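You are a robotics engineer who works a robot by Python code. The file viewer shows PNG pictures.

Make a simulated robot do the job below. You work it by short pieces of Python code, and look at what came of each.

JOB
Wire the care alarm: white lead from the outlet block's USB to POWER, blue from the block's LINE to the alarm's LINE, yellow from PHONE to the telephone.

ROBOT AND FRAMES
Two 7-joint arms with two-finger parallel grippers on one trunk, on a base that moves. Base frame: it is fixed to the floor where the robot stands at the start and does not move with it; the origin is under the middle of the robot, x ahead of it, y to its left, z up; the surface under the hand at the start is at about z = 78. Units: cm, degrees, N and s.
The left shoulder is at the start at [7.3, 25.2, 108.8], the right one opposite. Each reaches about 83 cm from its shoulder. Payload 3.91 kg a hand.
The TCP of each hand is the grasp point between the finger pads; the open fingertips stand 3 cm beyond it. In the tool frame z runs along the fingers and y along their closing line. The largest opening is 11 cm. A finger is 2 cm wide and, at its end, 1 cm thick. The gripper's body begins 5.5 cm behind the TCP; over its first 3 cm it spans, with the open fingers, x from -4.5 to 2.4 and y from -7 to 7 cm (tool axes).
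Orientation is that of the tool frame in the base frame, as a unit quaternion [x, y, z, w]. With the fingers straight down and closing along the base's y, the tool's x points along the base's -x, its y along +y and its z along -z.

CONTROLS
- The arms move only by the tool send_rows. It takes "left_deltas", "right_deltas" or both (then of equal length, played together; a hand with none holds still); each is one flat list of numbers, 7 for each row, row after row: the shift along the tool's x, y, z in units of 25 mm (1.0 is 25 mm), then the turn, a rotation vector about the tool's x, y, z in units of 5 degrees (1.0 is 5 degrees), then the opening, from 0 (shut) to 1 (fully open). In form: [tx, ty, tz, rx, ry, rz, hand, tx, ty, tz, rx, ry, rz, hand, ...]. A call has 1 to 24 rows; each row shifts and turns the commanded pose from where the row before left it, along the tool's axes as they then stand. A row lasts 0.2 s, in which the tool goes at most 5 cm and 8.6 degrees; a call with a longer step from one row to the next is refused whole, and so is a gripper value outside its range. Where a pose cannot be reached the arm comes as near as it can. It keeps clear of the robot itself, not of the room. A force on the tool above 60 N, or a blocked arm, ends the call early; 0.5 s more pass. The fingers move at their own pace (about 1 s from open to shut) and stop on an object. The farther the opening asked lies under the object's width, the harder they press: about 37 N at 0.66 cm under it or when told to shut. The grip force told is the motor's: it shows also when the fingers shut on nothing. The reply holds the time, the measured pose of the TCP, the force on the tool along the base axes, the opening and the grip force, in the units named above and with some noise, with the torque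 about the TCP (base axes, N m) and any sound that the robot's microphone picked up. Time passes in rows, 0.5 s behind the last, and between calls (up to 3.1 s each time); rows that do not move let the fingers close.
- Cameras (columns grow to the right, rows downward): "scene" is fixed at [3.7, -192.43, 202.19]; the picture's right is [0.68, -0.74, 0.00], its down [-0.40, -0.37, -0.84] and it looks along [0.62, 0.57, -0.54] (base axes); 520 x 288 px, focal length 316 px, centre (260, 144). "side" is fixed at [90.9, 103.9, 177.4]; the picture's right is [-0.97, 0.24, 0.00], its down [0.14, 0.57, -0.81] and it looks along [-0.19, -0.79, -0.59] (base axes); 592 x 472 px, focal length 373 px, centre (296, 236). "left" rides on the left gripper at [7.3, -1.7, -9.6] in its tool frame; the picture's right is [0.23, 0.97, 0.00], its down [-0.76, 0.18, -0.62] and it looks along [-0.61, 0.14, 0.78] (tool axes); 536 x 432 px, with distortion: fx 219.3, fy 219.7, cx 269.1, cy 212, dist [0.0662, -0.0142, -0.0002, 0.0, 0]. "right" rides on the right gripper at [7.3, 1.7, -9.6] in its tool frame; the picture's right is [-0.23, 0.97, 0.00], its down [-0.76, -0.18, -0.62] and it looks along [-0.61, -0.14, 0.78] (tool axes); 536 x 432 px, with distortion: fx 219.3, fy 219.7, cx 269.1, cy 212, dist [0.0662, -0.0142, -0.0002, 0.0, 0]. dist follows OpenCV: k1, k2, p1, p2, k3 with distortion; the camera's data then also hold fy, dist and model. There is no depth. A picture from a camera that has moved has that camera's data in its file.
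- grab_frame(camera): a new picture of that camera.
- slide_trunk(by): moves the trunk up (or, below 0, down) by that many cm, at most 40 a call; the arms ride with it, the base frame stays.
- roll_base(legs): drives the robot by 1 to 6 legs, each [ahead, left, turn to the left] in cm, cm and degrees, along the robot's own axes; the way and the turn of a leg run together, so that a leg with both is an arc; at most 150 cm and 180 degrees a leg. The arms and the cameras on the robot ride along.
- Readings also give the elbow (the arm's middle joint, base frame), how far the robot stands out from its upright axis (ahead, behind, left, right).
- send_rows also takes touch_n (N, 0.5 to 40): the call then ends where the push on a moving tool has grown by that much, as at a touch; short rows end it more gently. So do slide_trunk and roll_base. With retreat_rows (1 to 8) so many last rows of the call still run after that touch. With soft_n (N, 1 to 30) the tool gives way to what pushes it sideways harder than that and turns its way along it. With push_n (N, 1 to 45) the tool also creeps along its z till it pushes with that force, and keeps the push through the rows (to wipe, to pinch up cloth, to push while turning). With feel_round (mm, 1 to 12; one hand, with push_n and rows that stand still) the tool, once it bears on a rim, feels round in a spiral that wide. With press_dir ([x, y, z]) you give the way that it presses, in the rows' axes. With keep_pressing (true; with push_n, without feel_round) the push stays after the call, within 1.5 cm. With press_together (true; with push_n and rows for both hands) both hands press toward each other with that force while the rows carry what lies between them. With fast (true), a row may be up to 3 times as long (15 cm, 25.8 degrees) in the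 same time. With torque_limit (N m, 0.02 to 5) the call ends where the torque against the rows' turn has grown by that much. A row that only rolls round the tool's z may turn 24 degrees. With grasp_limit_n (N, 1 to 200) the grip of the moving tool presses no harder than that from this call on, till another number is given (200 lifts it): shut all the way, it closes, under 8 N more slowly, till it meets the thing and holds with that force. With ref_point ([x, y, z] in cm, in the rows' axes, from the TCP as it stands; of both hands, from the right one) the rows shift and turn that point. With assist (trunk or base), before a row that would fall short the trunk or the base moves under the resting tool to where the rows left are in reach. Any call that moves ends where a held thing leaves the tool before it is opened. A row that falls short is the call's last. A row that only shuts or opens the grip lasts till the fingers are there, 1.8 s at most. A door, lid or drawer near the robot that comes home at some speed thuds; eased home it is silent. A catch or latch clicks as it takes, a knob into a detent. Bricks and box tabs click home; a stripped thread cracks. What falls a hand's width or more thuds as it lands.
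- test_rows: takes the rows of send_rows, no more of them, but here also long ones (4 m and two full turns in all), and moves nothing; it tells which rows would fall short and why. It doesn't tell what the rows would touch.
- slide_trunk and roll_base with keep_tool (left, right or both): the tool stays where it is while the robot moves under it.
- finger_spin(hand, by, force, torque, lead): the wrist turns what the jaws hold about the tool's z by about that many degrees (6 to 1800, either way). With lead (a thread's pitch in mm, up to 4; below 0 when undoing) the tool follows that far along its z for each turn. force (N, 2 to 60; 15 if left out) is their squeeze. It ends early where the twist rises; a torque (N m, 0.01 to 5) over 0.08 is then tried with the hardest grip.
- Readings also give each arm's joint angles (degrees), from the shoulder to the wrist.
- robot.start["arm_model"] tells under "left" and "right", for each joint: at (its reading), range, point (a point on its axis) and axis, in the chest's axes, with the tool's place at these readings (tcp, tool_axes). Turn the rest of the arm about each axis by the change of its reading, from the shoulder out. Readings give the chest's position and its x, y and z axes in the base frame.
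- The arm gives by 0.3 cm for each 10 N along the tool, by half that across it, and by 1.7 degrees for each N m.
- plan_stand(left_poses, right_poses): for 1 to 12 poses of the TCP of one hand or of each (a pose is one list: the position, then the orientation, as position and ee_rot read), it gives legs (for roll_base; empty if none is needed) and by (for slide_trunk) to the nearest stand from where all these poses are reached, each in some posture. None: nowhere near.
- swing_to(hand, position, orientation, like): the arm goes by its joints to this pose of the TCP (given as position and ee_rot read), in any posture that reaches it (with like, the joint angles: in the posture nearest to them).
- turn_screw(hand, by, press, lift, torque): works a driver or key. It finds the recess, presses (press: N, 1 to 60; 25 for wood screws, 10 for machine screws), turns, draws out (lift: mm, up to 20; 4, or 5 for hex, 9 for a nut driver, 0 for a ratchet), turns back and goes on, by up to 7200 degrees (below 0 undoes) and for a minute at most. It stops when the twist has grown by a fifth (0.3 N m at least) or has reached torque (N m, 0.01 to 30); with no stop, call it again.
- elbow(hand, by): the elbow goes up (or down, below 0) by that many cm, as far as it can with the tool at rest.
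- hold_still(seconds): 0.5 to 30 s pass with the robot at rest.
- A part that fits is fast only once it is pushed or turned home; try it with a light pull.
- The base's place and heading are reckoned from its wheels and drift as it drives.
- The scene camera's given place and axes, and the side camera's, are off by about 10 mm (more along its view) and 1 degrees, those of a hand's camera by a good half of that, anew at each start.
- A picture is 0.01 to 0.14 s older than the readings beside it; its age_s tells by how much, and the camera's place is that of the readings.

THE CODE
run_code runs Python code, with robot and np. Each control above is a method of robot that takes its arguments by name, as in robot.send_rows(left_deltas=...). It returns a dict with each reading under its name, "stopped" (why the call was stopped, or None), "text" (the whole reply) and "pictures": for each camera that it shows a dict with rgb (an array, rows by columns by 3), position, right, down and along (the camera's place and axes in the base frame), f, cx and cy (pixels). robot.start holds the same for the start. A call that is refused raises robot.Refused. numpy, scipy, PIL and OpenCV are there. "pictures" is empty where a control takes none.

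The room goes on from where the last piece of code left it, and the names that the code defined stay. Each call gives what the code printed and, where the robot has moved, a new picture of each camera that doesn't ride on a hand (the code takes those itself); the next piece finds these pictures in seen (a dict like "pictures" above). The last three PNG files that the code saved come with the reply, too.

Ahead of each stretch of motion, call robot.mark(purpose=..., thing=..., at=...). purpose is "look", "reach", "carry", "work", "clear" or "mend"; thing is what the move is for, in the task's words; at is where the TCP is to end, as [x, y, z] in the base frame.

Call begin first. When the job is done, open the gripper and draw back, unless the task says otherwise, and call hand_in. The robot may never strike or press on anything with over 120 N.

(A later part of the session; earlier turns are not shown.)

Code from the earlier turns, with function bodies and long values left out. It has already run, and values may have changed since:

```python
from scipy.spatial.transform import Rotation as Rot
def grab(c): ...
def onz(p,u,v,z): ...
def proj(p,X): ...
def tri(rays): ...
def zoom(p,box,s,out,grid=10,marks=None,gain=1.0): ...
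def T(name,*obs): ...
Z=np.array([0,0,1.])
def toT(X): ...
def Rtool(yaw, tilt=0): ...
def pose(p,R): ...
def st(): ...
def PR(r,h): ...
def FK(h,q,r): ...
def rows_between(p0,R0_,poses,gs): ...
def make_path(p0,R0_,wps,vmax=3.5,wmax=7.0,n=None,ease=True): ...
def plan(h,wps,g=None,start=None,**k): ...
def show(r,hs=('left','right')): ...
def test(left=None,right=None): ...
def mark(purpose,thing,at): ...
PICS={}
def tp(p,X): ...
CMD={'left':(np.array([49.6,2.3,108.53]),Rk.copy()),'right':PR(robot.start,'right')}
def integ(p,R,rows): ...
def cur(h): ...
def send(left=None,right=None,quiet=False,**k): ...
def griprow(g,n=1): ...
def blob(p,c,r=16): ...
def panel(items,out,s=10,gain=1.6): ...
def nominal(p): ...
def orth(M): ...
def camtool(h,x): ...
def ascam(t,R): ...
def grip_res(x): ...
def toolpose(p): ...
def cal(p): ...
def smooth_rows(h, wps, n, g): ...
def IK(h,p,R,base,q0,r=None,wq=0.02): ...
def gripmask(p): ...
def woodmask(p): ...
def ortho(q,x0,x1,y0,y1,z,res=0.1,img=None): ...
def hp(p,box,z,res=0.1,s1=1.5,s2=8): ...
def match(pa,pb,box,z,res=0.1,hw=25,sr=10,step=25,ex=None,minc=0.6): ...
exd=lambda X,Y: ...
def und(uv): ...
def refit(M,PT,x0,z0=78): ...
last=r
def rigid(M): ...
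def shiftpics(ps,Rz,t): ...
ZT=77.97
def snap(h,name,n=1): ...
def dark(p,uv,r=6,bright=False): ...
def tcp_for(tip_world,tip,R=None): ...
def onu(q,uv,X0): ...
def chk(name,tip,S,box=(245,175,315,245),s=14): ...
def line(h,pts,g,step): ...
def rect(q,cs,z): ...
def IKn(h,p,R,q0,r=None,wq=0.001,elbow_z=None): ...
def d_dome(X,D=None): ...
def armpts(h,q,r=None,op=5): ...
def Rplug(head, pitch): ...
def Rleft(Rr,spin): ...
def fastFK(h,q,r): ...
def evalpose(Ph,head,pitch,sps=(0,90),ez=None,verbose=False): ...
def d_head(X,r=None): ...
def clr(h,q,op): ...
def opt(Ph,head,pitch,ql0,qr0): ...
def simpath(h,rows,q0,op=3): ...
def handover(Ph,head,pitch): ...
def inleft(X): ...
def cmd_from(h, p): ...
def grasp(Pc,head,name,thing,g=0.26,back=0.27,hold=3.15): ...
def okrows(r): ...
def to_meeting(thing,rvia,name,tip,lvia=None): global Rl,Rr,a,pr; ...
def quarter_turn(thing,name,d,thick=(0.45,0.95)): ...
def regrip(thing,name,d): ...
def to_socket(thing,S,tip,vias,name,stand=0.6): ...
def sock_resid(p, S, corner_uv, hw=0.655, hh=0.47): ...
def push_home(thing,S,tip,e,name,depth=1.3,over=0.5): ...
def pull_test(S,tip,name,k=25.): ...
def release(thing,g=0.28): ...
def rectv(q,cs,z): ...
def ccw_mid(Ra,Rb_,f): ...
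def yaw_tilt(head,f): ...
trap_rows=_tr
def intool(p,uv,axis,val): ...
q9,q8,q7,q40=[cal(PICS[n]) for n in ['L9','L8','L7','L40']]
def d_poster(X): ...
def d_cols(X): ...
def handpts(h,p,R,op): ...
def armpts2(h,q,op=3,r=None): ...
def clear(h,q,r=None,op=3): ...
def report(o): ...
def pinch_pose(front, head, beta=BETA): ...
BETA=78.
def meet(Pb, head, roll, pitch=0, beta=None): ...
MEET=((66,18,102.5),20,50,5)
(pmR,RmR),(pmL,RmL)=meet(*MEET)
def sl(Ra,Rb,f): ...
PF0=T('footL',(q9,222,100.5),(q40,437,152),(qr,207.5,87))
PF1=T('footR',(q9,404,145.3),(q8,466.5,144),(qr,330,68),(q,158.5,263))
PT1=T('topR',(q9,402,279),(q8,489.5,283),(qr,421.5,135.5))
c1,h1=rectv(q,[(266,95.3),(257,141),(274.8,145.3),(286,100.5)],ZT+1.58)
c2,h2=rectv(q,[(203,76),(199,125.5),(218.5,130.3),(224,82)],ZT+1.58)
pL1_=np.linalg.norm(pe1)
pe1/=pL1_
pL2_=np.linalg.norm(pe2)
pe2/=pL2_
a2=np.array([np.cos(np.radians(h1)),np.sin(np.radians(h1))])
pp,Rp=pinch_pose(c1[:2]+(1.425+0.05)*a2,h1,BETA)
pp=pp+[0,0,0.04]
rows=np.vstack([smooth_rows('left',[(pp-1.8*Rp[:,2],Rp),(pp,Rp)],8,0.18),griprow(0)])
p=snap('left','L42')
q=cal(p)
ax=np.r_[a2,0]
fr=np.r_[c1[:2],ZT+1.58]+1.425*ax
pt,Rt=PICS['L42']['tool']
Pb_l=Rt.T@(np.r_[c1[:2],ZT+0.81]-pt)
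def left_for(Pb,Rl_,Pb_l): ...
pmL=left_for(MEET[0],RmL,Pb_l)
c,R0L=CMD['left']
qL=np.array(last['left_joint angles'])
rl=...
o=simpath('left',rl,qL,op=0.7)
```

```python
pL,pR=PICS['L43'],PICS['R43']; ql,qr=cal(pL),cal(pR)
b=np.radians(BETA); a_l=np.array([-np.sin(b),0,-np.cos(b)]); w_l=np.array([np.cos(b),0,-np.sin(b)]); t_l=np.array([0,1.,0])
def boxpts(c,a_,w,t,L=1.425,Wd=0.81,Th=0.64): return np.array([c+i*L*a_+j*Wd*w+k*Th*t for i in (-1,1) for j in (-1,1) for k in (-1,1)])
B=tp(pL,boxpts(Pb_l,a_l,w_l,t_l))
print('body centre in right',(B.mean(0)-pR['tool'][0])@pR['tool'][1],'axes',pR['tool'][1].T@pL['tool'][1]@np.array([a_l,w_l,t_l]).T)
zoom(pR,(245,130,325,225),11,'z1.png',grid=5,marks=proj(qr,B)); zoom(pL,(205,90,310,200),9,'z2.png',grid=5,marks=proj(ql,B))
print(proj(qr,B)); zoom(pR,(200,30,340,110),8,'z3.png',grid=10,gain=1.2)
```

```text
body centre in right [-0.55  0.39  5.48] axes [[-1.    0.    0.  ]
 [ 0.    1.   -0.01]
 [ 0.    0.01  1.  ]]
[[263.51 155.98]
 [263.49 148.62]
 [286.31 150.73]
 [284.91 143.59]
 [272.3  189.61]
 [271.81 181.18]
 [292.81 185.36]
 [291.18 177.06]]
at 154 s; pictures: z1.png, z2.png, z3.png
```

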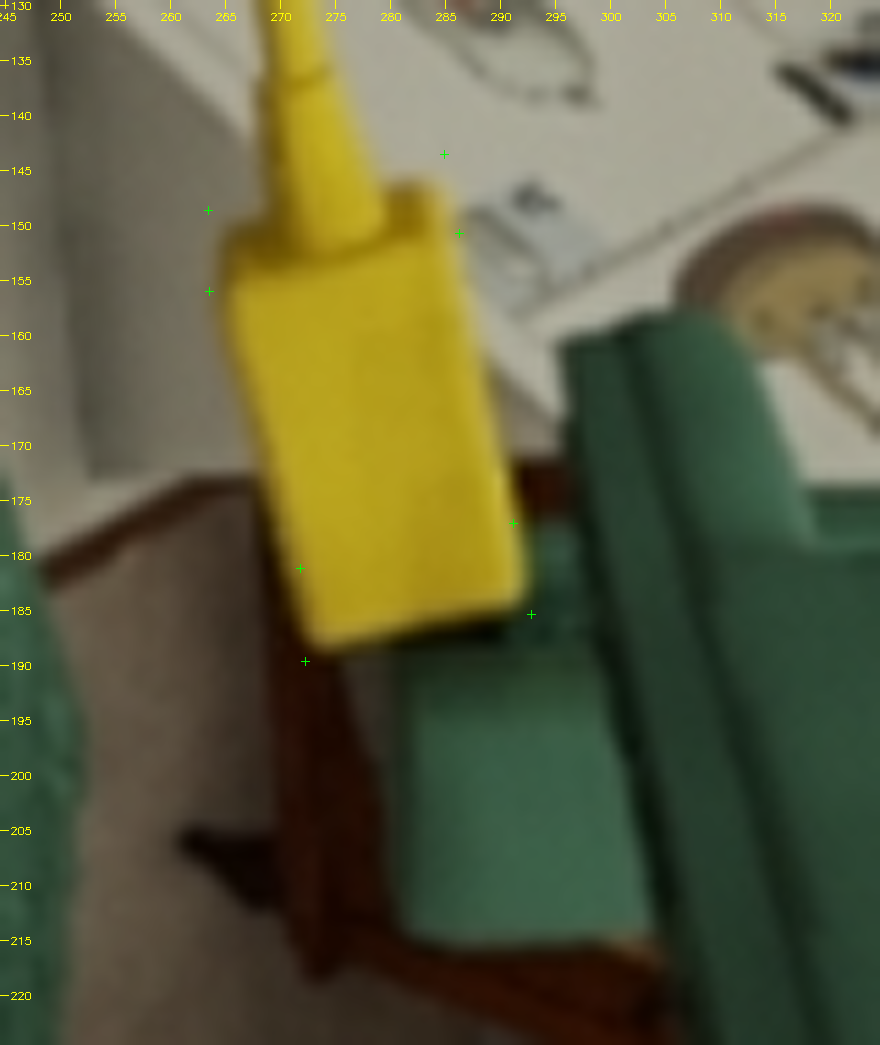

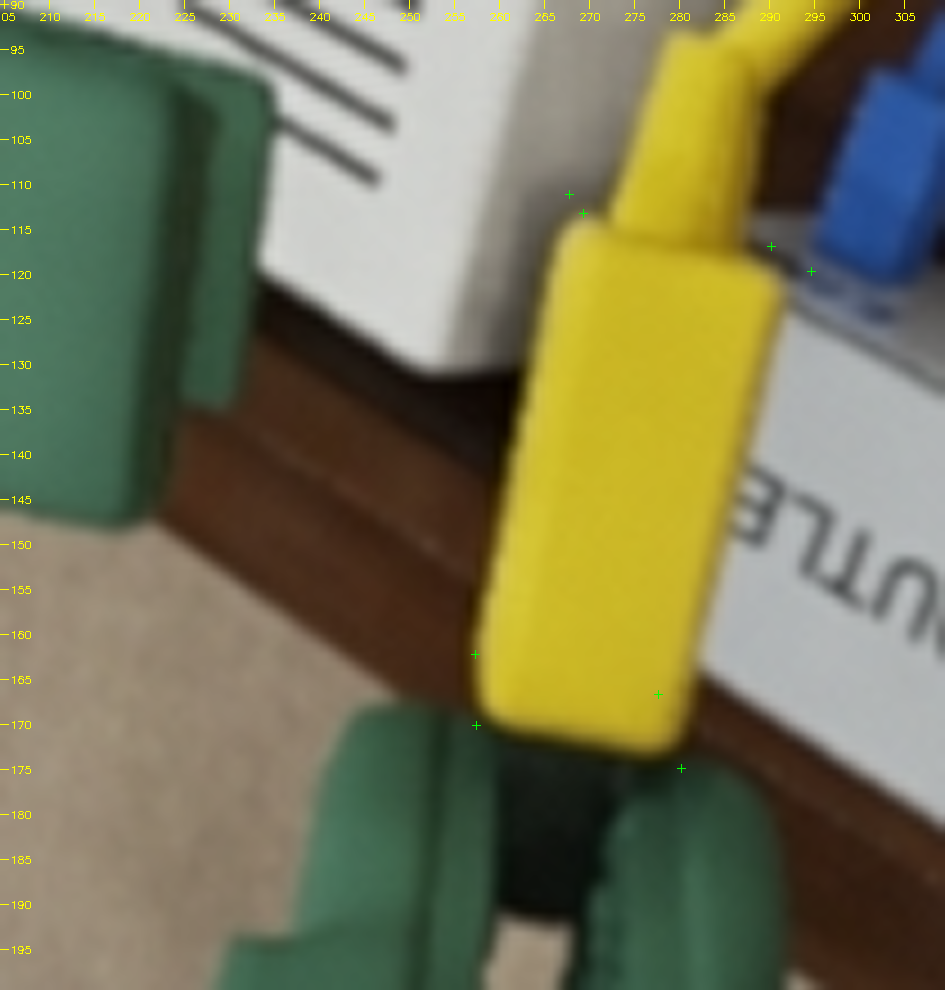

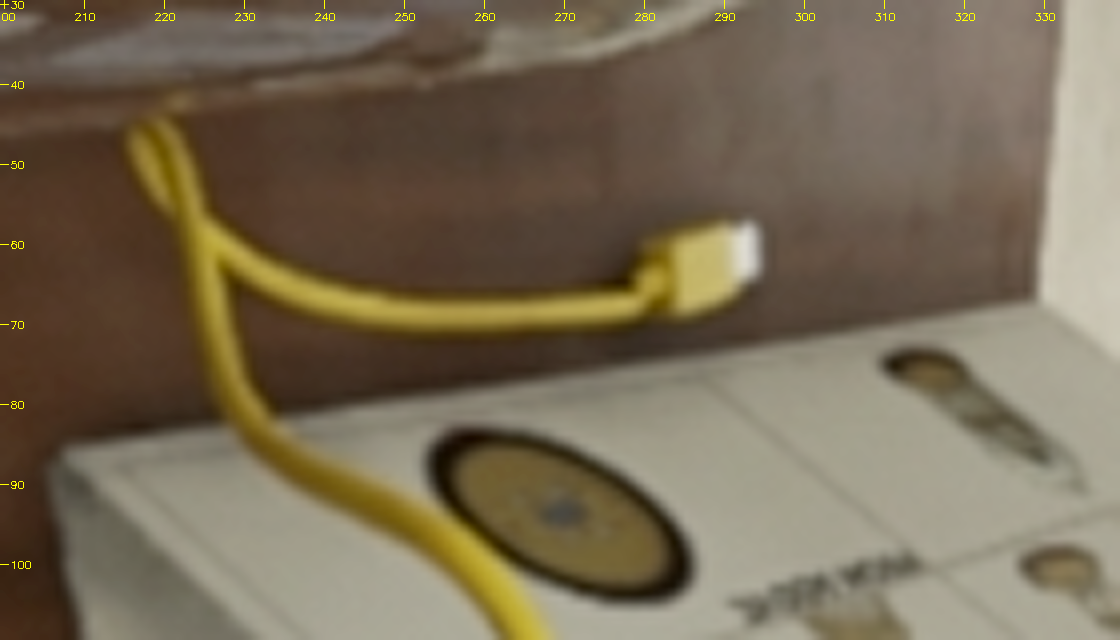

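```python
d=np.array([-0.55+0.32,0.39,5.48-2.05]); c,R=CMD['right']
mark('reach','yellow lead, its first plug',c+R@d)
rows=np.vstack([smooth_rows('right',[(c+R@[d[0],d[1],1.4],R),(c+R@d,R)],6,0.25),griprow(0)])
if test(right=rows):
    r=send(right=rows); print('left F',r['left_contact_force'])
    pL=snap('left','L44'); pR=snap('right','R44')
    B=tp(pL,boxpts(Pb_l,a_l,w_l,t_l)); print('body centre in right',(B.mean(0)-pR['tool'][0])@pR['tool'][1])
    zoom(pR,(230,140,330,240),10,'z1.png',grid=5,marks=proj(cal(pR),B)); zoom(pL,(205,90,310,200),9,'z2.png',grid=5,marks=proj(cal(pL),B))
    sd=grab('side'); zoom(sd,(340,340,410,420),12,'z3.png',grid=10)
```

```text
TEST 7 every row is in reach
t 156.1 stopped None
right p [ 66.25  16.6  104.04] T [ 5.68 32.31 26.04] head 25.7 z [-0.21  0.74 -0.64] F [-0.1, 0.2, 0.2] op 1.49 gf 36.9 
   q [107.0, 14.7, -53.1, 73.5, 100.3, -79.3, 42.6] elb [53.93, -19.93, 103.41]
["right joints allow a turn about the tool's z of: [130.0, -210.0]"] [9.19, 3.37, 11.0] [14.27, 4.11, 110.22]
  meas-cmd [ 0.   -0.03 -0.11] [0.   0.29 0.1 ]
left F [-0.3, 0.0, -0.6]
body centre in right [-0.23  0.06  2.06]
at 156 s; pictures: scene, side, z1.png, z2.png, z3.png
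```

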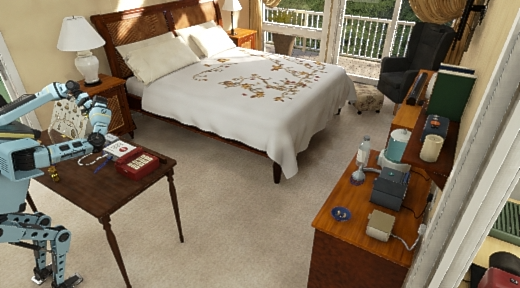

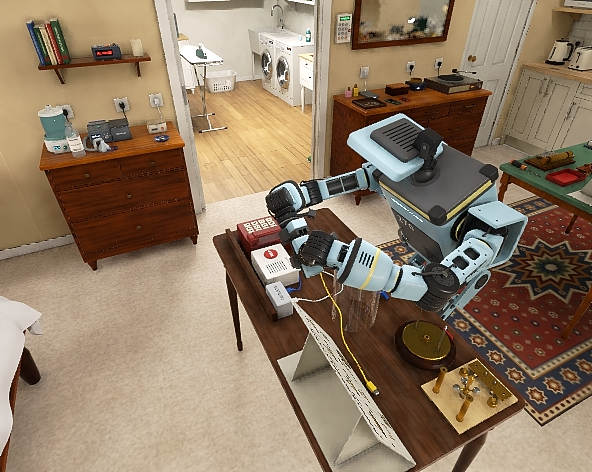

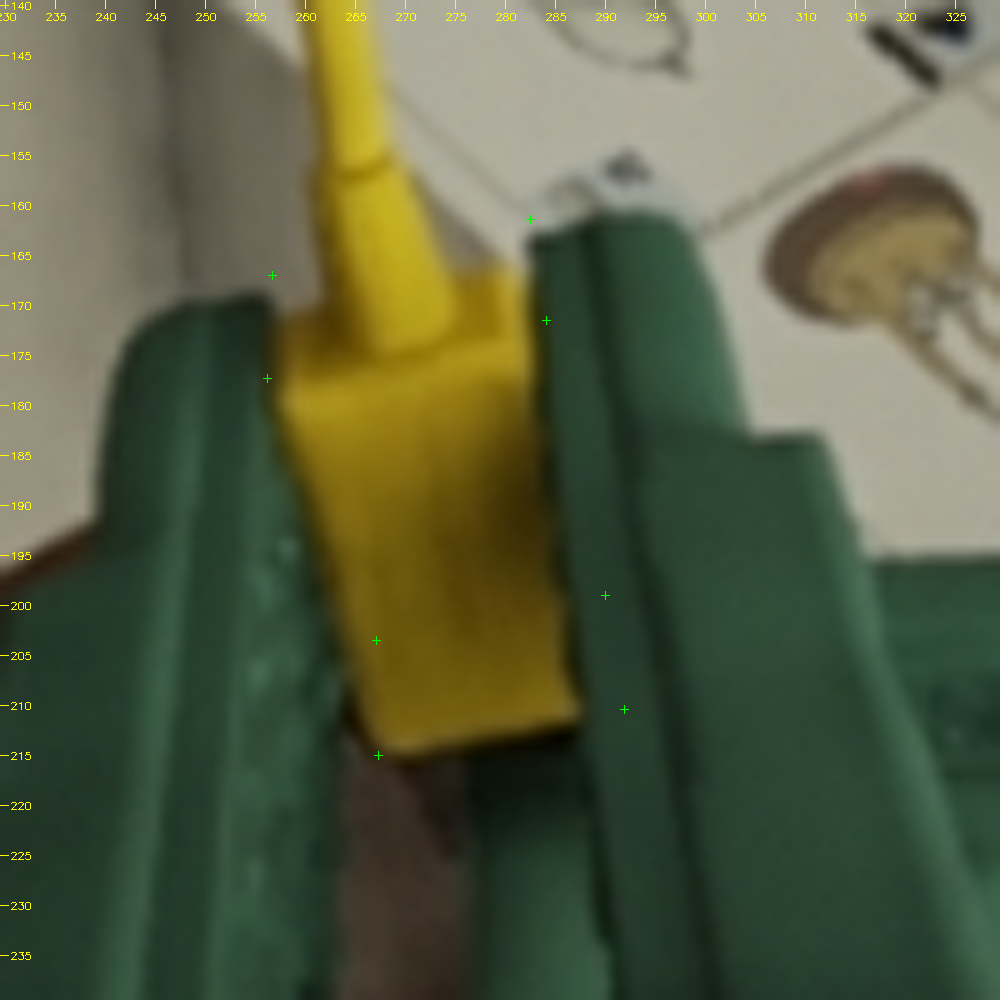

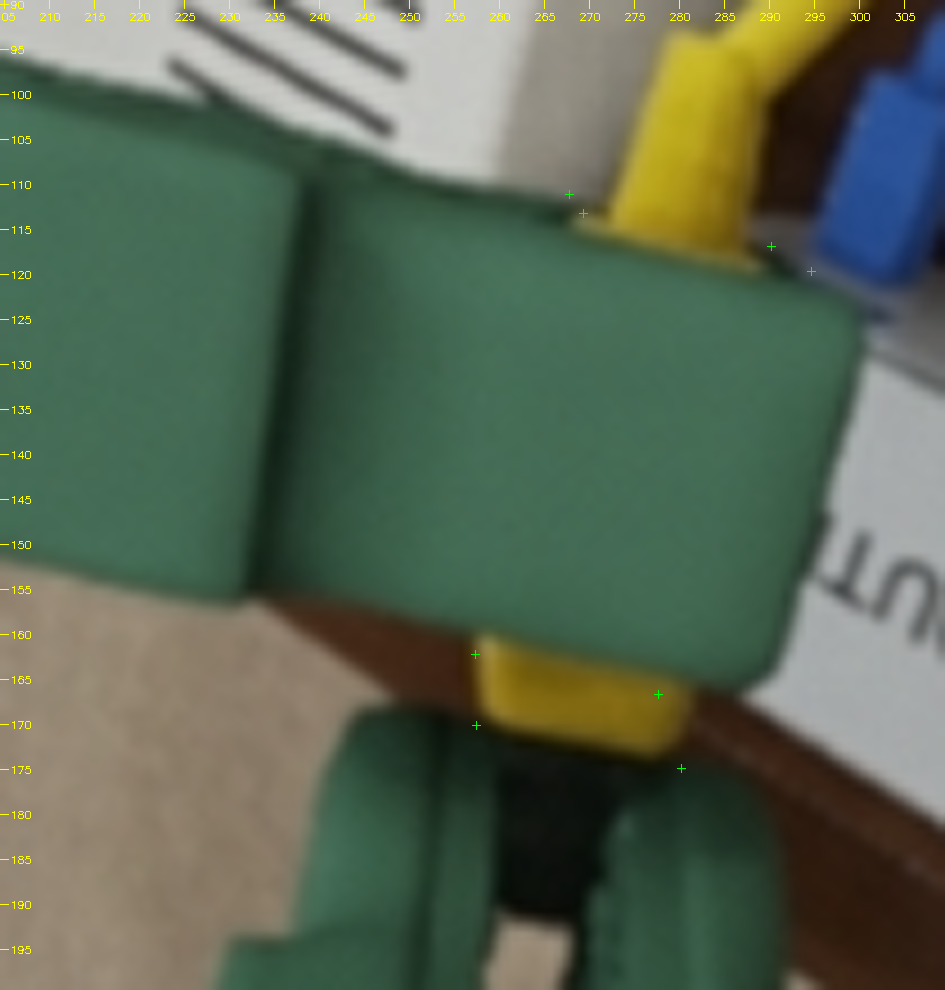

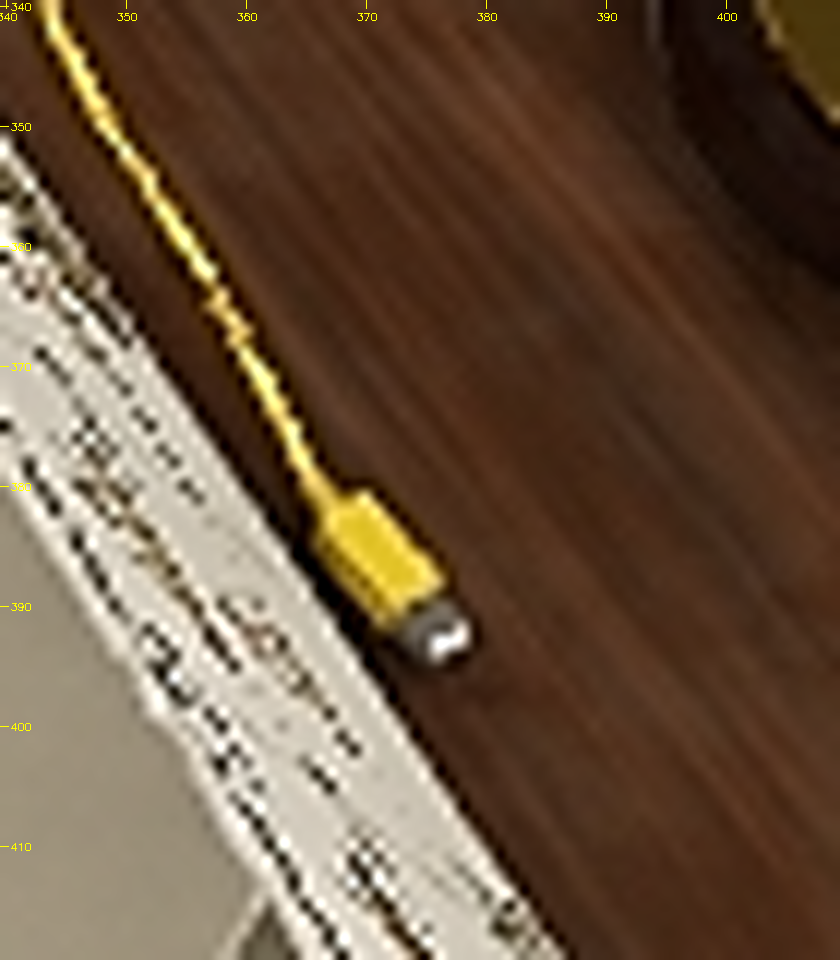

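```python
zoom(PICS['R44'],(255,45,315,95),16,'z1.png',grid=5,gain=1.2)
qr=cal(PICS['R43']); qr2=cal(PICS['R44'])
def footdist(X):
    d=np.array(X[:2])-PF0[:2]; e=pe1[:2]/np.linalg.norm(pe1[:2]); return d@np.array([-e[1],e[0]])
for c_,z in (((294,60.5),0.9),((290.5,62),1.2),((283.7,64),1.28),((279,67),0.5),((260,68.5),0.3),((240,65),0.3)):
    X=onz(qr,*c_,ZT+z); print(c_,X,round(footdist(X),2))
print(PF0,PF1,pe2)
```

```text
(294, 60.5) [53.45 53.51 78.87] 2.44
(290.5, 62) [53.96 51.81 79.17] 2.26
(283.7, 64) [54.65 49.33 79.25] 2.05
(279, 67) [55.2  48.82 78.47] 1.61
(260, 68.5) [56.17 43.11 78.27] 1.72
(240, 65) [56.37 37.79 78.27] 2.52
[60.37 30.27 78.73] [52.42 71.93 78.43] [0.48 0.1  0.87]
at 156 s; pictures: z1.png
```

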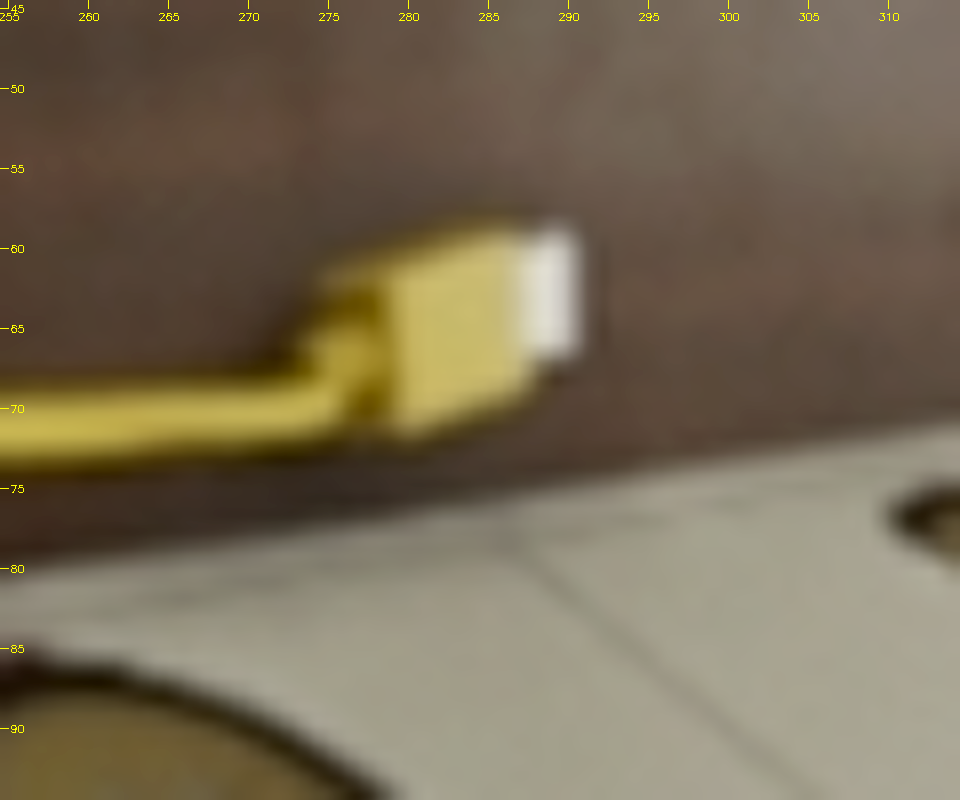

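```python
def pinch_pose2(front,head,beta,gamma,gap=0.12,lift=0.12,op=1.8):
    # as pinch_pose, with the hand leaning toward the robot by gamma
    b=np.radians(beta); a_=np.array([np.cos(np.radians(head)),np.sin(np.radians(head)),0])
    R=Rot.from_rotvec(-a_*np.radians(gamma)).as_matrix()@Rtool(head,-(90-beta))
    ft=np.r_[front[:2],ZT]+a_*(np.sin(b)+gap)+Z*(np.cos(b)+lift+(op/2+0.85)*np.sin(np.radians(gamma)))
    return ft-3*R[:,2],R
for be,ga in ((78,0),(88,0),(88,4),(88,6),(80,6)):
    pp,Rp=pinch_pose2([53.92,51.9],105,be,ga); S=handpts('left',pp,Rp,1.8); dd=d_poster(S[:,:3])-S[:,3]; print(be,ga,pp,Rp[:,2],'bar',dd[:20].min().round(2),'fingers',dd[23:].min().round(2),'low',(S[:,2]-S[:,3]).min()-ZT)
def meet2(Pb,head,roll,pitch=0,beta=88):
    b=np.radians(beta); Rr_=Rtool(head,pitch)@Rot.from_euler('x',-roll,degrees=True).as_matrix(); a_=-Rr_[:,0]; t=Rr_[:,2]; Pb=np.array(Pb,float)
    zl=-(np.cos(b)*a_+np.sin(b)*t); yl=-Rr_[:,1]; Rl_=np.array([np.cross(yl,zl),yl,zl]).T
    ft=Pb+a_*(1.425+np.sin(b)+0.12)+t*(0.3-0.64)
    return (Pb-Rr_@[-0.32,0,2.05],Rr_),(ft-3*zl,Rl_)
qL=np.array(last['left_joint angles']); qR=np.array(last['right_joint angles'])
for Pb,h_,ro,pi_ in [((64,5,108),20,90,0),((64,5,108),20,110,0),((64,5,108),10,105,0),((62,0,108),10,105,0),((62,0,108),20,105,0),((62,0,108),20,105,25),((62,0,108),20,105,-25),((64,5,111),10,100,0)]:
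    (p1,R1),(p2,R2)=meet2(Pb,h_,ro,pi_)
    q1,e1,P1=IKn('right',p1,R1,qR); q2,e2,P2=IKn('left',p2,R2,qL)
    print(Pb,h_,ro,pi_,'zr',R1[:,2],'zl',R2[:,2],'xl',R2[:,0]); print('  R',q1.round(0),round(e1,2),P1[3],clear('right',q1)); print('  L',q2.round(0),round(e2,2),P2[3],clear('left',q2))
```

```text
78 0 [53.47 53.56 81.23] [ 0.05 -0.2  -0.98] bar 1.0 fingers 0.44 low 0.21302964577577654
88 0 [53.6  53.08 81.12] [ 0.01 -0.03 -1.  ] bar 0.88 fingers 0.35 low 0.1371451618607864
88 4 [53.4  53.03 81.24] [ 0.08 -0.02 -1.  ] bar 1.66 fingers 0.49 low 0.16038520146851454
88 6 [53.3  53.   81.29] [ 0.11 -0.01 -0.99] bar 2.05 fingers 0.56 low 0.17108833179253224
80 6 [53.2  53.39 81.38] [ 0.14 -0.14 -0.98] bar 2.16 fingers 0.64 low 0.23359111896986917
(64, 5, 108) 20 90 0 zr [-0.34  0.94 -0.  ] zl [ 0.31 -0.95  0.  ] xl [-0.95 -0.31 -0.  ]
  R [ 82.  27. -25.  87. 126. -76.  35.] 0.0 [ 48.31 -29.14  92.51] {'dome': 15.3, 'head': 19.7, 'poster': 28.5, 'cols': 40.7, 'table': 8.0}
  L [ 96.  24. -56.  93. 118. -33.  44.] 0.0 [37.84 45.55 97.48] {'dome': -0.8, 'head': 18.3, 'poster': 10.0, 'cols': -3.0, 'table': 13.0}
(64, 5, 108) 20 110 0 zr [-0.32  0.88  0.34] zl [ 0.29 -0.89 -0.34] xl [-0.95 -0.31  0.01]
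  R [ 71.  17. -15.  86. 131. -74.  29.] 0.0 [ 45.24 -24.85  86.93] {'dome': 14.8, 'head': 17.8, 'poster': 28.0, 'cols': 40.2, 'table': 2.4}
  L [112.  25. -68.  90. 111. -44.  62.] 0.0 [ 39.68  46.31 105.93] {'dome': 4.6, 'head': 14.8, 'poster': 13.7, 'cols': 5.5, 'table': 21.4}
(64, 5, 108) 10 105 0 zr [-0.17  0.95  0.26] zl [ 0.13 -0.96 -0.26] xl [-0.99 -0.14  0.01]
  R [ 68.  21. -15.  96. 123. -64.  34.] 0.0 [ 44.01 -27.29  86.26] {'dome': 14.8, 'head': 18.8, 'poster': 28.1, 'cols': 40.3, 'table': 1.8}
  L [107.  20. -61.  81. 122. -53.  43.] 0.0 [ 40.58  43.92 103.3 ] {'dome': 3.4, 'head': 17.0, 'poster': 9.9, 'cols': 2.9, 'table': 18.8}
(62, 0, 108) 10 105 0 zr [-0.17  0.95  0.26] zl [ 0.13 -0.96 -0.26] xl [-0.99 -0.14  0.01]
  R [ 63.  25.  -8. 102. 125. -68.  37.] 0.0 [ 41.76 -30.05  85.12] {'dome': 17.6, 'head': 20.0, 'poster': 33.3, 'cols': 42.8, 'table': 0.6}
  L [108.  17. -64.  85. 118. -46.  50.] 0.0 [ 41.42  42.19 103.5 ] {'dome': 1.0, 'head': 15.1, 'poster': 13.7, 'cols': 3.1, 'table': 19.0}
(62, 0, 108) 20 105 0 zr [-0.33  0.91  0.26] zl [ 0.3  -0.92 -0.26] xl [-0.95 -0.31  0.01]
  R [ 68.  25. -12.  93. 132. -77.  33.] 0.0 [ 44.  -29.4  87. ] {'dome': 17.7, 'head': 20.2, 'poster': 33.3, 'cols': 42.9, 'table': 2.5}
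  L [110.  21. -69.  95. 103. -35.  69.] 0.0 [ 40.47  44.58 104.63] {'dome': 0.8, 'head': 13.9, 'poster': 16.3, 'cols': 4.2, 'table': 20.1}
(62, 0, 108) 20 105 25 zr [-0.43  0.87  0.23] zl [ 0.4  -0.88 -0.25] xl [-0.87 -0.28 -0.41]
  R [ 72.  21. -10.  87. 131. -86.   9.] 0.0 [ 45.4  -26.92  87.64] {'dome': 17.8, 'head': 18.9, 'poster': 32.9, 'cols': 43.1, 'table': 3.1}
  L [107.  21. -65. 101.  83. -37.  63.] 0.0 [ 40.35  44.35 103.29] {'dome': -0.3, 'head': 12.4, 'poster': 18.5, 'cols': 2.8, 'table': 18.8}
(62, 0, 108) 20 105 -25 zr [-0.23  0.95  0.23] zl [ 0.2  -0.96 -0.22] xl [-0.86 -0.28  0.43]
  R [ 67.  31. -16.  99. 134. -66.  57.] 0.0 [ 43.09 -32.96  87.83] {'dome': 17.8, 'head': 19.8, 'poster': 33.8, 'cols': 42.9, 'table': 3.3}
  L [109.  21. -71.  90. 120. -36.  76.] 0.0 [ 40.53  44.29 104.09] {'dome': 0.5, 'head': 14.1, 'poster': 13.9, 'cols': 3.7, 'table': 19.6}
(64, 5, 111) 10 100 0 zr [-0.17  0.97  0.17] zl [ 0.14 -0.98 -0.17] xl [-0.99 -0.14  0.01]
  R [ 74.  25. -18.  97. 121. -63.  40.] 0.0 [ 46.13 -28.75  89.19] {'dome': 16.2, 'head': 17.5, 'poster': 29.0, 'cols': 41.4, 'table': 4.7}
  L [107.  19. -58.  81. 125. -51.  42.] 0.0 [ 40.66  43.69 103.14] {'dome': 3.8, 'head': 15.7, 'poster': 10.4, 'cols': 2.7, 'table': 18.6}
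at 156 s; pictures: none, as the robot has not moved
```

```python
import itertools
qR0=np.array([100.6,42,-74.3,103.1,76.1,-95.2,58.9]); res=[]
for x,y,z,h_,ro in itertools.product((64,68),(4,10),(110,115),(0,15),(95,110,120)):
    (p1,R1),(p2,R2)=meet2((x,y,z),h_,ro,0,80)
    q1,e1,P1=IKn('right',p1,R1,qR); q2,e2,P2=IKn('left',p2,R2,qL); cr,cl=clear('right',q1),clear('left',q2)
    res.append((min(min(cr.values()),min(cl.values())),(x,y,z,h_,ro),q1.round(0),q2.round(0),cr,cl,round(e1+e2,2)))
for r_ in sorted(res,key=lambda r:-r[0])[:8]: print(r_[0],r_[1],r_[6],'\n  R',r_[2],r_[4],'\n  L',r_[3],r_[5])
```

```text
7.3 (68, 10, 115, 15, 110) 0.0 
  R [ 83.  12. -18.  79. 126. -67.  32.] {'dome': 18.0, 'head': 16.5, 'poster': 24.1, 'cols': 42.2, 'table': 7.3} 
  L [120.  15. -60.  56. 129. -72.  39.] {'dome': 9.1, 'head': 15.0, 'poster': 12.3, 'cols': 9.3, 'table': 24.7}
6.6 (68, 4, 115, 15, 110) 0.0 
  R [ 81.  18. -14.  82. 129. -71.  34.] {'dome': 21.1, 'head': 18.2, 'poster': 29.6, 'cols': 45.9, 'table': 6.7} 
  L [120.   9. -61.  56. 127. -68.  41.] {'dome': 6.6, 'head': 13.0, 'poster': 13.5, 'cols': 9.5, 'table': 24.7}
5.3 (64, 10, 115, 0, 95) 0.0 
  R [ 83.  26. -27. 104. 105. -49.  58.] {'dome': 15.6, 'head': 11.9, 'poster': 25.8, 'cols': 39.8, 'table': 8.4} 
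  L [112.  12. -51.  54. 140. -81.  26.] {'dome': 5.3, 'head': 18.1, 'poster': 6.8, 'cols': 5.9, 'table': 21.6}
5.0 (64, 10, 115, 15, 110) 0.0 
  R [ 78.  14. -18.  91. 124. -62.  37.] {'dome': 15.5, 'head': 16.5, 'poster': 25.6, 'cols': 39.6, 'table': 5.0} 
  L [117.  21. -60.  72. 129. -67.  46.] {'dome': 10.3, 'head': 13.8, 'poster': 14.1, 'cols': 8.6, 'table': 24.6}
5.0 (68, 10, 110, 15, 110) 0.0 
  R [ 78.  12. -18.  78. 127. -69.  26.] {'dome': 15.3, 'head': 16.2, 'poster': 22.8, 'cols': 40.2, 'table': 5.0} 
  L [114.  16. -60.  60. 128. -70.  36.] {'dome': 7.2, 'head': 17.7, 'poster': 7.8, 'cols': 6.9, 'table': 22.8}
5.0 (68, 10, 115, 15, 120) 0.0 
  R [ 79.   7. -14.  79. 129. -66.  27.] {'dome': 17.5, 'head': 14.8, 'poster': 24.0, 'cols': 42.1, 'table': 5.0} 
  L [126.  12. -64.  50. 127. -79.  42.] {'dome': 10.2, 'head': 12.1, 'poster': 14.2, 'cols': 10.9, 'table': 24.7}
4.9 (68, 10, 115, 15, 95) 0.0 
  R [ 92.  19. -26.  78. 122. -70.  38.] {'dome': 18.2, 'head': 17.1, 'poster': 24.5, 'cols': 42.5, 'table': 11.7} 
  L [110.  16. -52.  62. 134. -65.  31.] {'dome': 6.5, 'head': 18.7, 'poster': 7.4, 'cols': 4.9, 'table': 20.7}
4.4 (64, 4, 115, 15, 110) 0.0 
  R [ 75.  19. -13.  93. 128. -66.  39.] {'dome': 18.9, 'head': 16.9, 'poster': 30.8, 'cols': 43.5, 'table': 4.4} 
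  L [118.  15. -61.  71. 126. -62.  49.] {'dome': 7.6, 'head': 12.7, 'poster': 15.2, 'cols': 8.9, 'table': 24.7}
at 156 s; pictures: none, as the robot has not moved
```

```python
BE2,GA2=82,5
pp,Rp=pinch_pose2([53.92,51.9],105,BE2,GA2); ph=pp-4.0*Rp[:,2]
c,R0L=CMD['left']; qL=np.array(last['left_joint angles'])
rl=trap_rows('left',[(c-2.8*R0L[:,2],R0L),(np.array([61,37,103.]),sl(R0L,Rp,0.42)),(np.array([54,51,93.]),sl(R0L,Rp,0.92)),(ph,Rp)],23,0.17,ramp=5); rl=np.vstack([griprow(0.17),rl]); o=simpath('left',rl,qL,op=1.9); report(o)
print([(x[3]['dome'],x[3]['poster']) for x in o])
if okrows(rl) and test(left=rl):
    mark('reach','yellow lead, its second plug',pp)
    r=send(left=rl); print(clear('left',r['left_joint angles']),r['right_opening'],r['right_contact_force'])
    pL=snap('left','L45',3); pR=snap('right','R45')
    zoom(pL,(0,0,536,432),2,'z1.png',grid=40); zoom(pL,(205,60,325,200),8,'z2.png',grid=5,gain=1.1); zoom(pR,(200,60,420,250),5,'z3.png',grid=10,gain=1.1)
```

```text
min {'dome': 8.8, 'head': 16.3, 'poster': 2.8, 'cols': 6.7, 'table': 4.1} err 0.0 end q [117.  68. -94.  95.  93. -74. 120.] elb [ 20.41  61.27 108.06] q6 [-79, -82, -80, -79, -80, -81, -81, -76]
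[(9.4, 6.7), (9.7, 6.8), (10.5, 7.0), (11.0, 6.9), (10.6, 6.8), (9.9, 7.3), (9.3, 7.6), (8.9, 7.5), (8.8, 7.4), (9.1, 7.5), (9.8, 7.6), (10.7, 7.6), (11.7, 7.5), (11.9, 7.5), (12.2, 7.3), (12.5, 7.2), (12.9, 6.9), (13.3, 6.5), (13.8, 6.0), (14.2, 5.2), (14.5, 4.4), (14.9, 3.6), (15.1, 3.1), (15.3, 2.8)]
 max step 5.7 deg 2.6 cm
TEST 24 every row is in reach
t 161.5 stopped None
left p [52.79 53.9  85.39] T [-0.83 71.42  7.39] head 104.7 z [ 0.12 -0.12 -0.99] F [0.8, 0.3, 0.1] op 1.88 gf 0.0 
   q [116.6, 68.2, -93.6, 94.4, 92.8, -74.8, 118.8] elb [20.29, 61.06, 108.06]
["left joints allow a turn about the tool's z of: [290.0, -50.0]"] [9.19, 3.37, 10.9] [14.27, 4.11, 110.22]
  meas-cmd [-0.01  0.14  0.1 ] [-0.19  0.11 -0.32]
{'dome': 15.4, 'head': 30.4, 'poster': 2.5, 'cols': 6.8, 'table': 4.2} 1.49 [-0.5, 0.4, 0.3]
at 162 s; pictures: scene, side, z1.png, z2.png, z3.png
```

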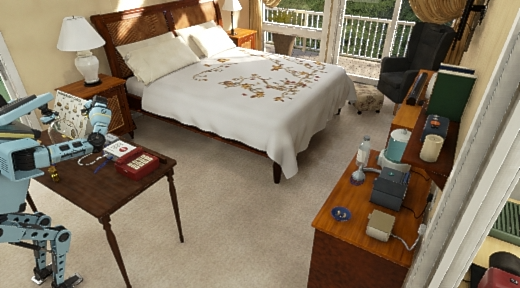

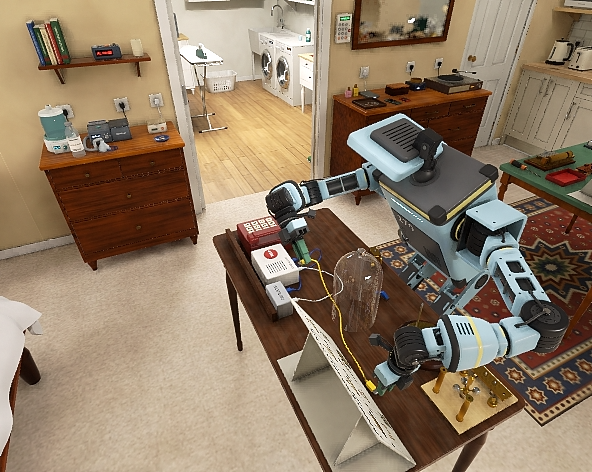

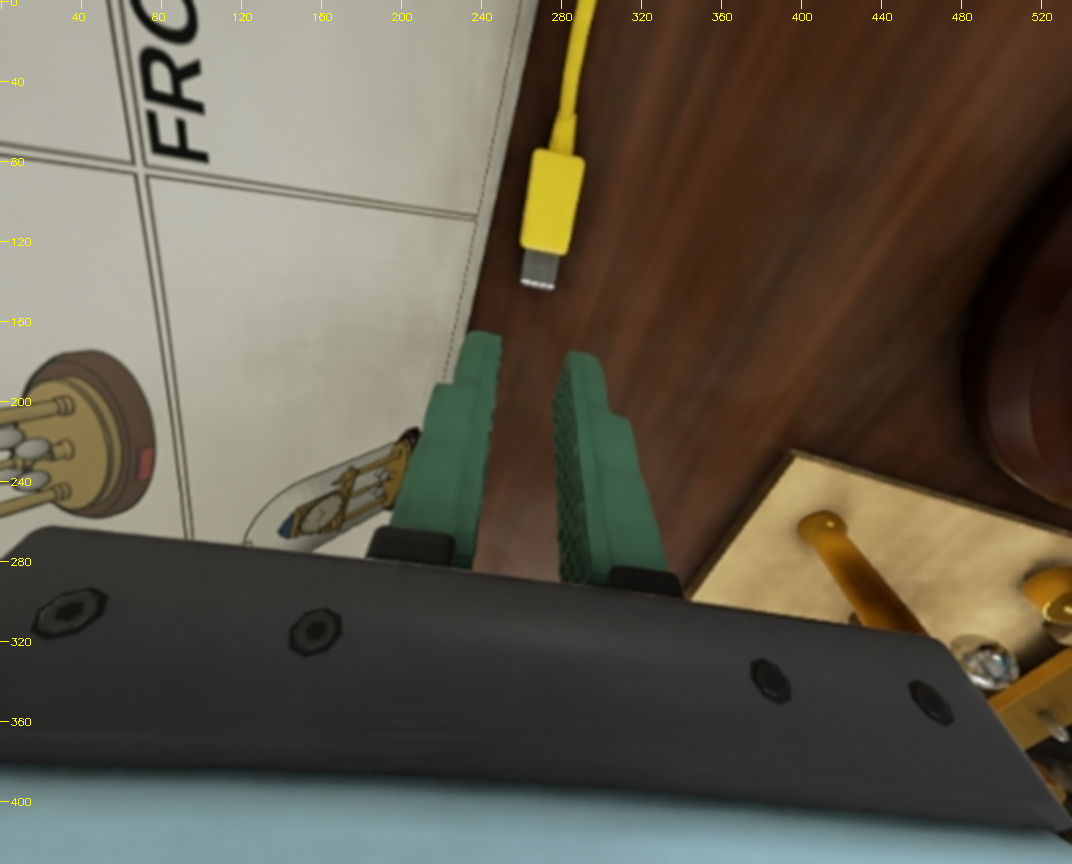

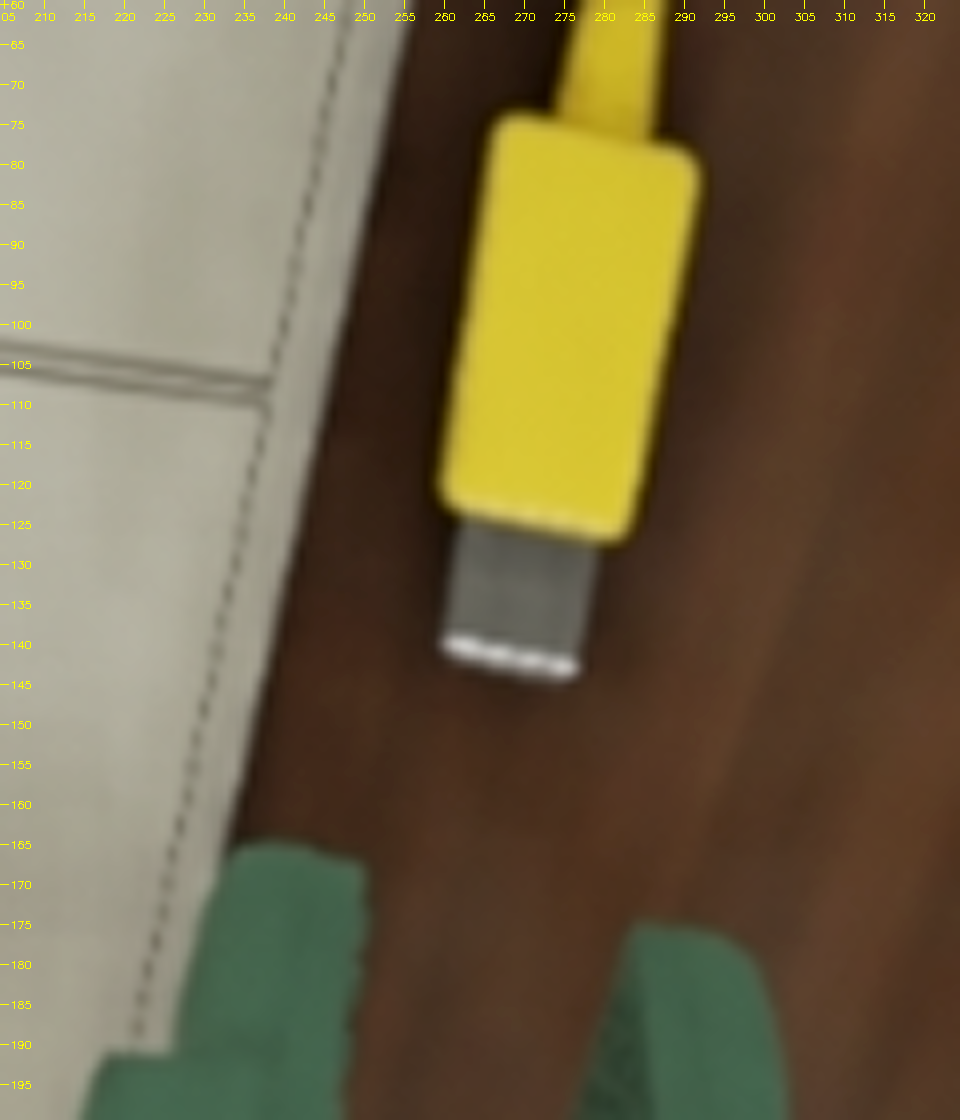

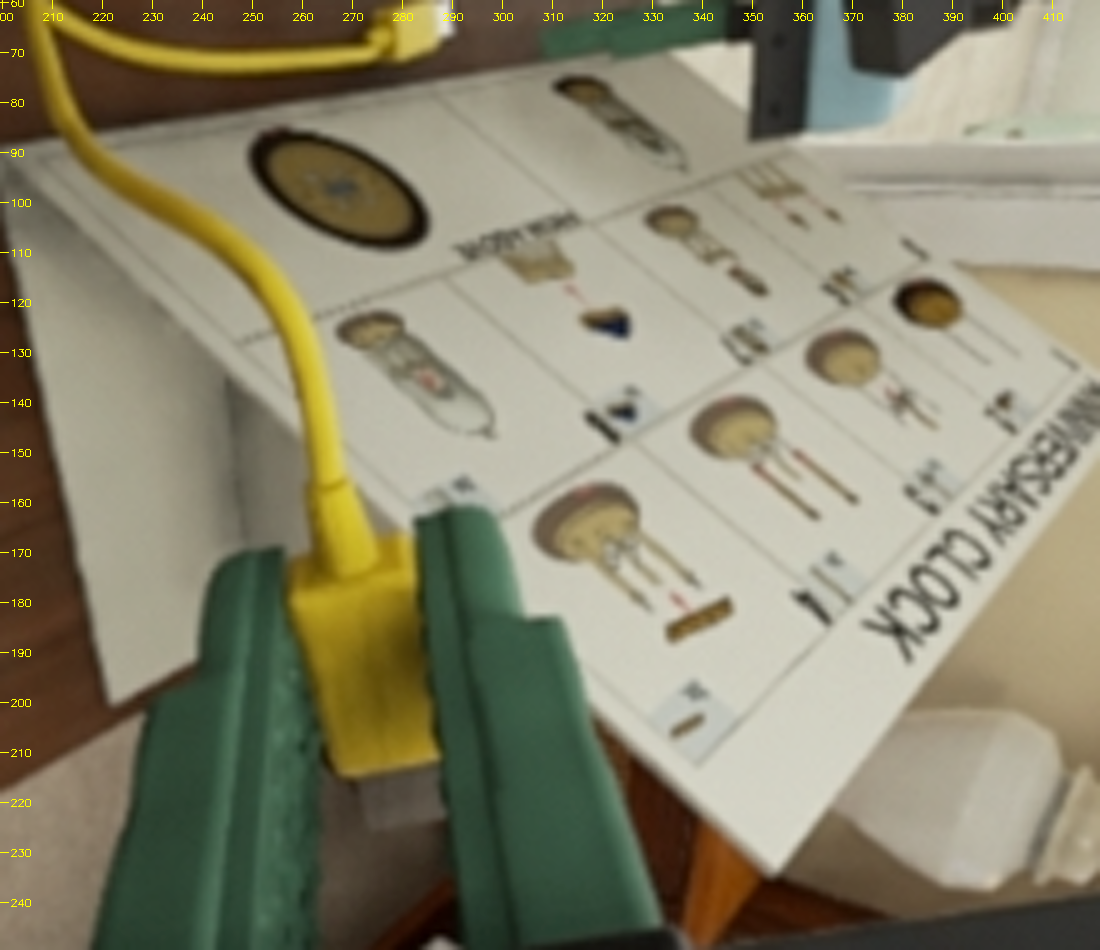

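```python
q=cal(PICS['L45'])
c2,h2=rectv(q,[(266.3,72.8),(259,123),(282.7,127.8),(292.7,78.2)],ZT+1.25)
a2=np.array([np.cos(np.radians(h2)),np.sin(np.radians(h2)),0]); n2=np.cross(Z,a2)
for c_ in ((256,60),(239,140),(233.5,165)):
    for z in (0.1,0.6): X=onz(q,*c_,ZT+z); print(c_,z,X,'along',((X-c2)@a2).round(2),'side',((X-c2)@n2).round(2),'model',footdist(X).round(2))
print('tip',[( (onz(q,*c_,ZT+1.03)-c2)@a2,(onz(q,*c_,ZT+1.03)-c2)@n2) for c_ in ((259.7,141),(276.7,144.2))])
pp,Rp=pinch_pose2(c2[:2]+1.425*a2[:2],h2,BE2,GA2,op=1.7); S=handpts('left',pp,Rp,1.7); dd=d_poster(S[:,:3])-S[:,3]; print(pp,'bar',dd[:20].min().round(2),'fingers',dd[23:].min().round(2),'low',(S[:,2]-S[:,3]).min()-ZT)
print(PICS['L45']['tool'][0],PICS['L45']['read'])
```

```text
len 2.826211985298495 wid 1.6281186573183557 head 107.51737697094917 c [54.73 49.45 79.22]
(256, 60) 0.1 [56.88 48.08 78.07] along -1.95 side -1.64 model 0.09
(256, 60) 0.6 [56.82 48.09 78.57] along -1.93 side -1.59 model 0.15
(239, 140) 0.1 [55.9  53.03 78.07] along 3.06 side -2.19 model 0.13
(239, 140) 0.6 [55.87 52.89 78.57] along 2.94 side -2.12 model 0.18
(233.5, 165) 0.1 [55.51 55.02 78.07] along 5.07 side -2.42 model 0.14
(233.5, 165) 0.6 [55.49 54.82 78.57] along 4.89 side -2.34 model 0.19
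tip [(np.float64(2.609517526238013), np.float64(-0.5966264716318479)), (np.float64(2.59274564663785), np.float64(0.6365610845584956))]
[53.59 52.19 81.34] bar 1.92 fingers 0.53 low 0.21360575815999994
[52.84 53.88 85.38] [52.79 53.9  85.39]
at 162 s; pictures: none, as the robot has not moved
```

```python
pp,Rp=pinch_pose2(c2[:2]+1.425*a2[:2]+0.07*n2[:2],106.5,BE2,GA2,gap=0.14,lift=0.08,op=1.7)
cmd_from('left',PICS['L45'])
mark('reach','yellow lead, its second plug',pp)
rows=np.vstack([smooth_rows('left',[(pp-2.0*Rp[:,2],Rp),(pp,Rp)],9,0.155),griprow(0)])
r=send(left=rows,touch_n=5); p=snap('left','L46'); q=cal(p)
print(p['tool'][0],pp)
fr=np.r_[c2[:2],ZT+1.25]+1.425*a2
zoom(p,(220,90,320,210),9,'z1.png',grid=5,gain=1.1,marks=proj(q,[fr,fr-2.85*a2]))
```

```text
t 164.5 stopped None
left p [53.52 51.98 81.25] T [-0.46 69.4   3.25] head 106.6 z [ 0.12 -0.11 -0.99] F [0.1, -0.1, 0.8] op 1.03 gf 37.1 
   q [112.0, 65.6, -94.5, 94.3, 89.7, -69.7, 123.4] elb [21.81, 61.05, 106.82]
["left joints allow a turn about the tool's z of: [290.0, -40.0]"] [9.19, 3.37, 10.9] [14.27, 4.11, 110.22]
  meas-cmd [-0.03 -0.22 -0.05] [-0.21  0.14  0.07]
[53.53 52.07 81.3 ] [53.55 52.2  81.3 ]
at 165 s; pictures: scene, side, z1.png
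```

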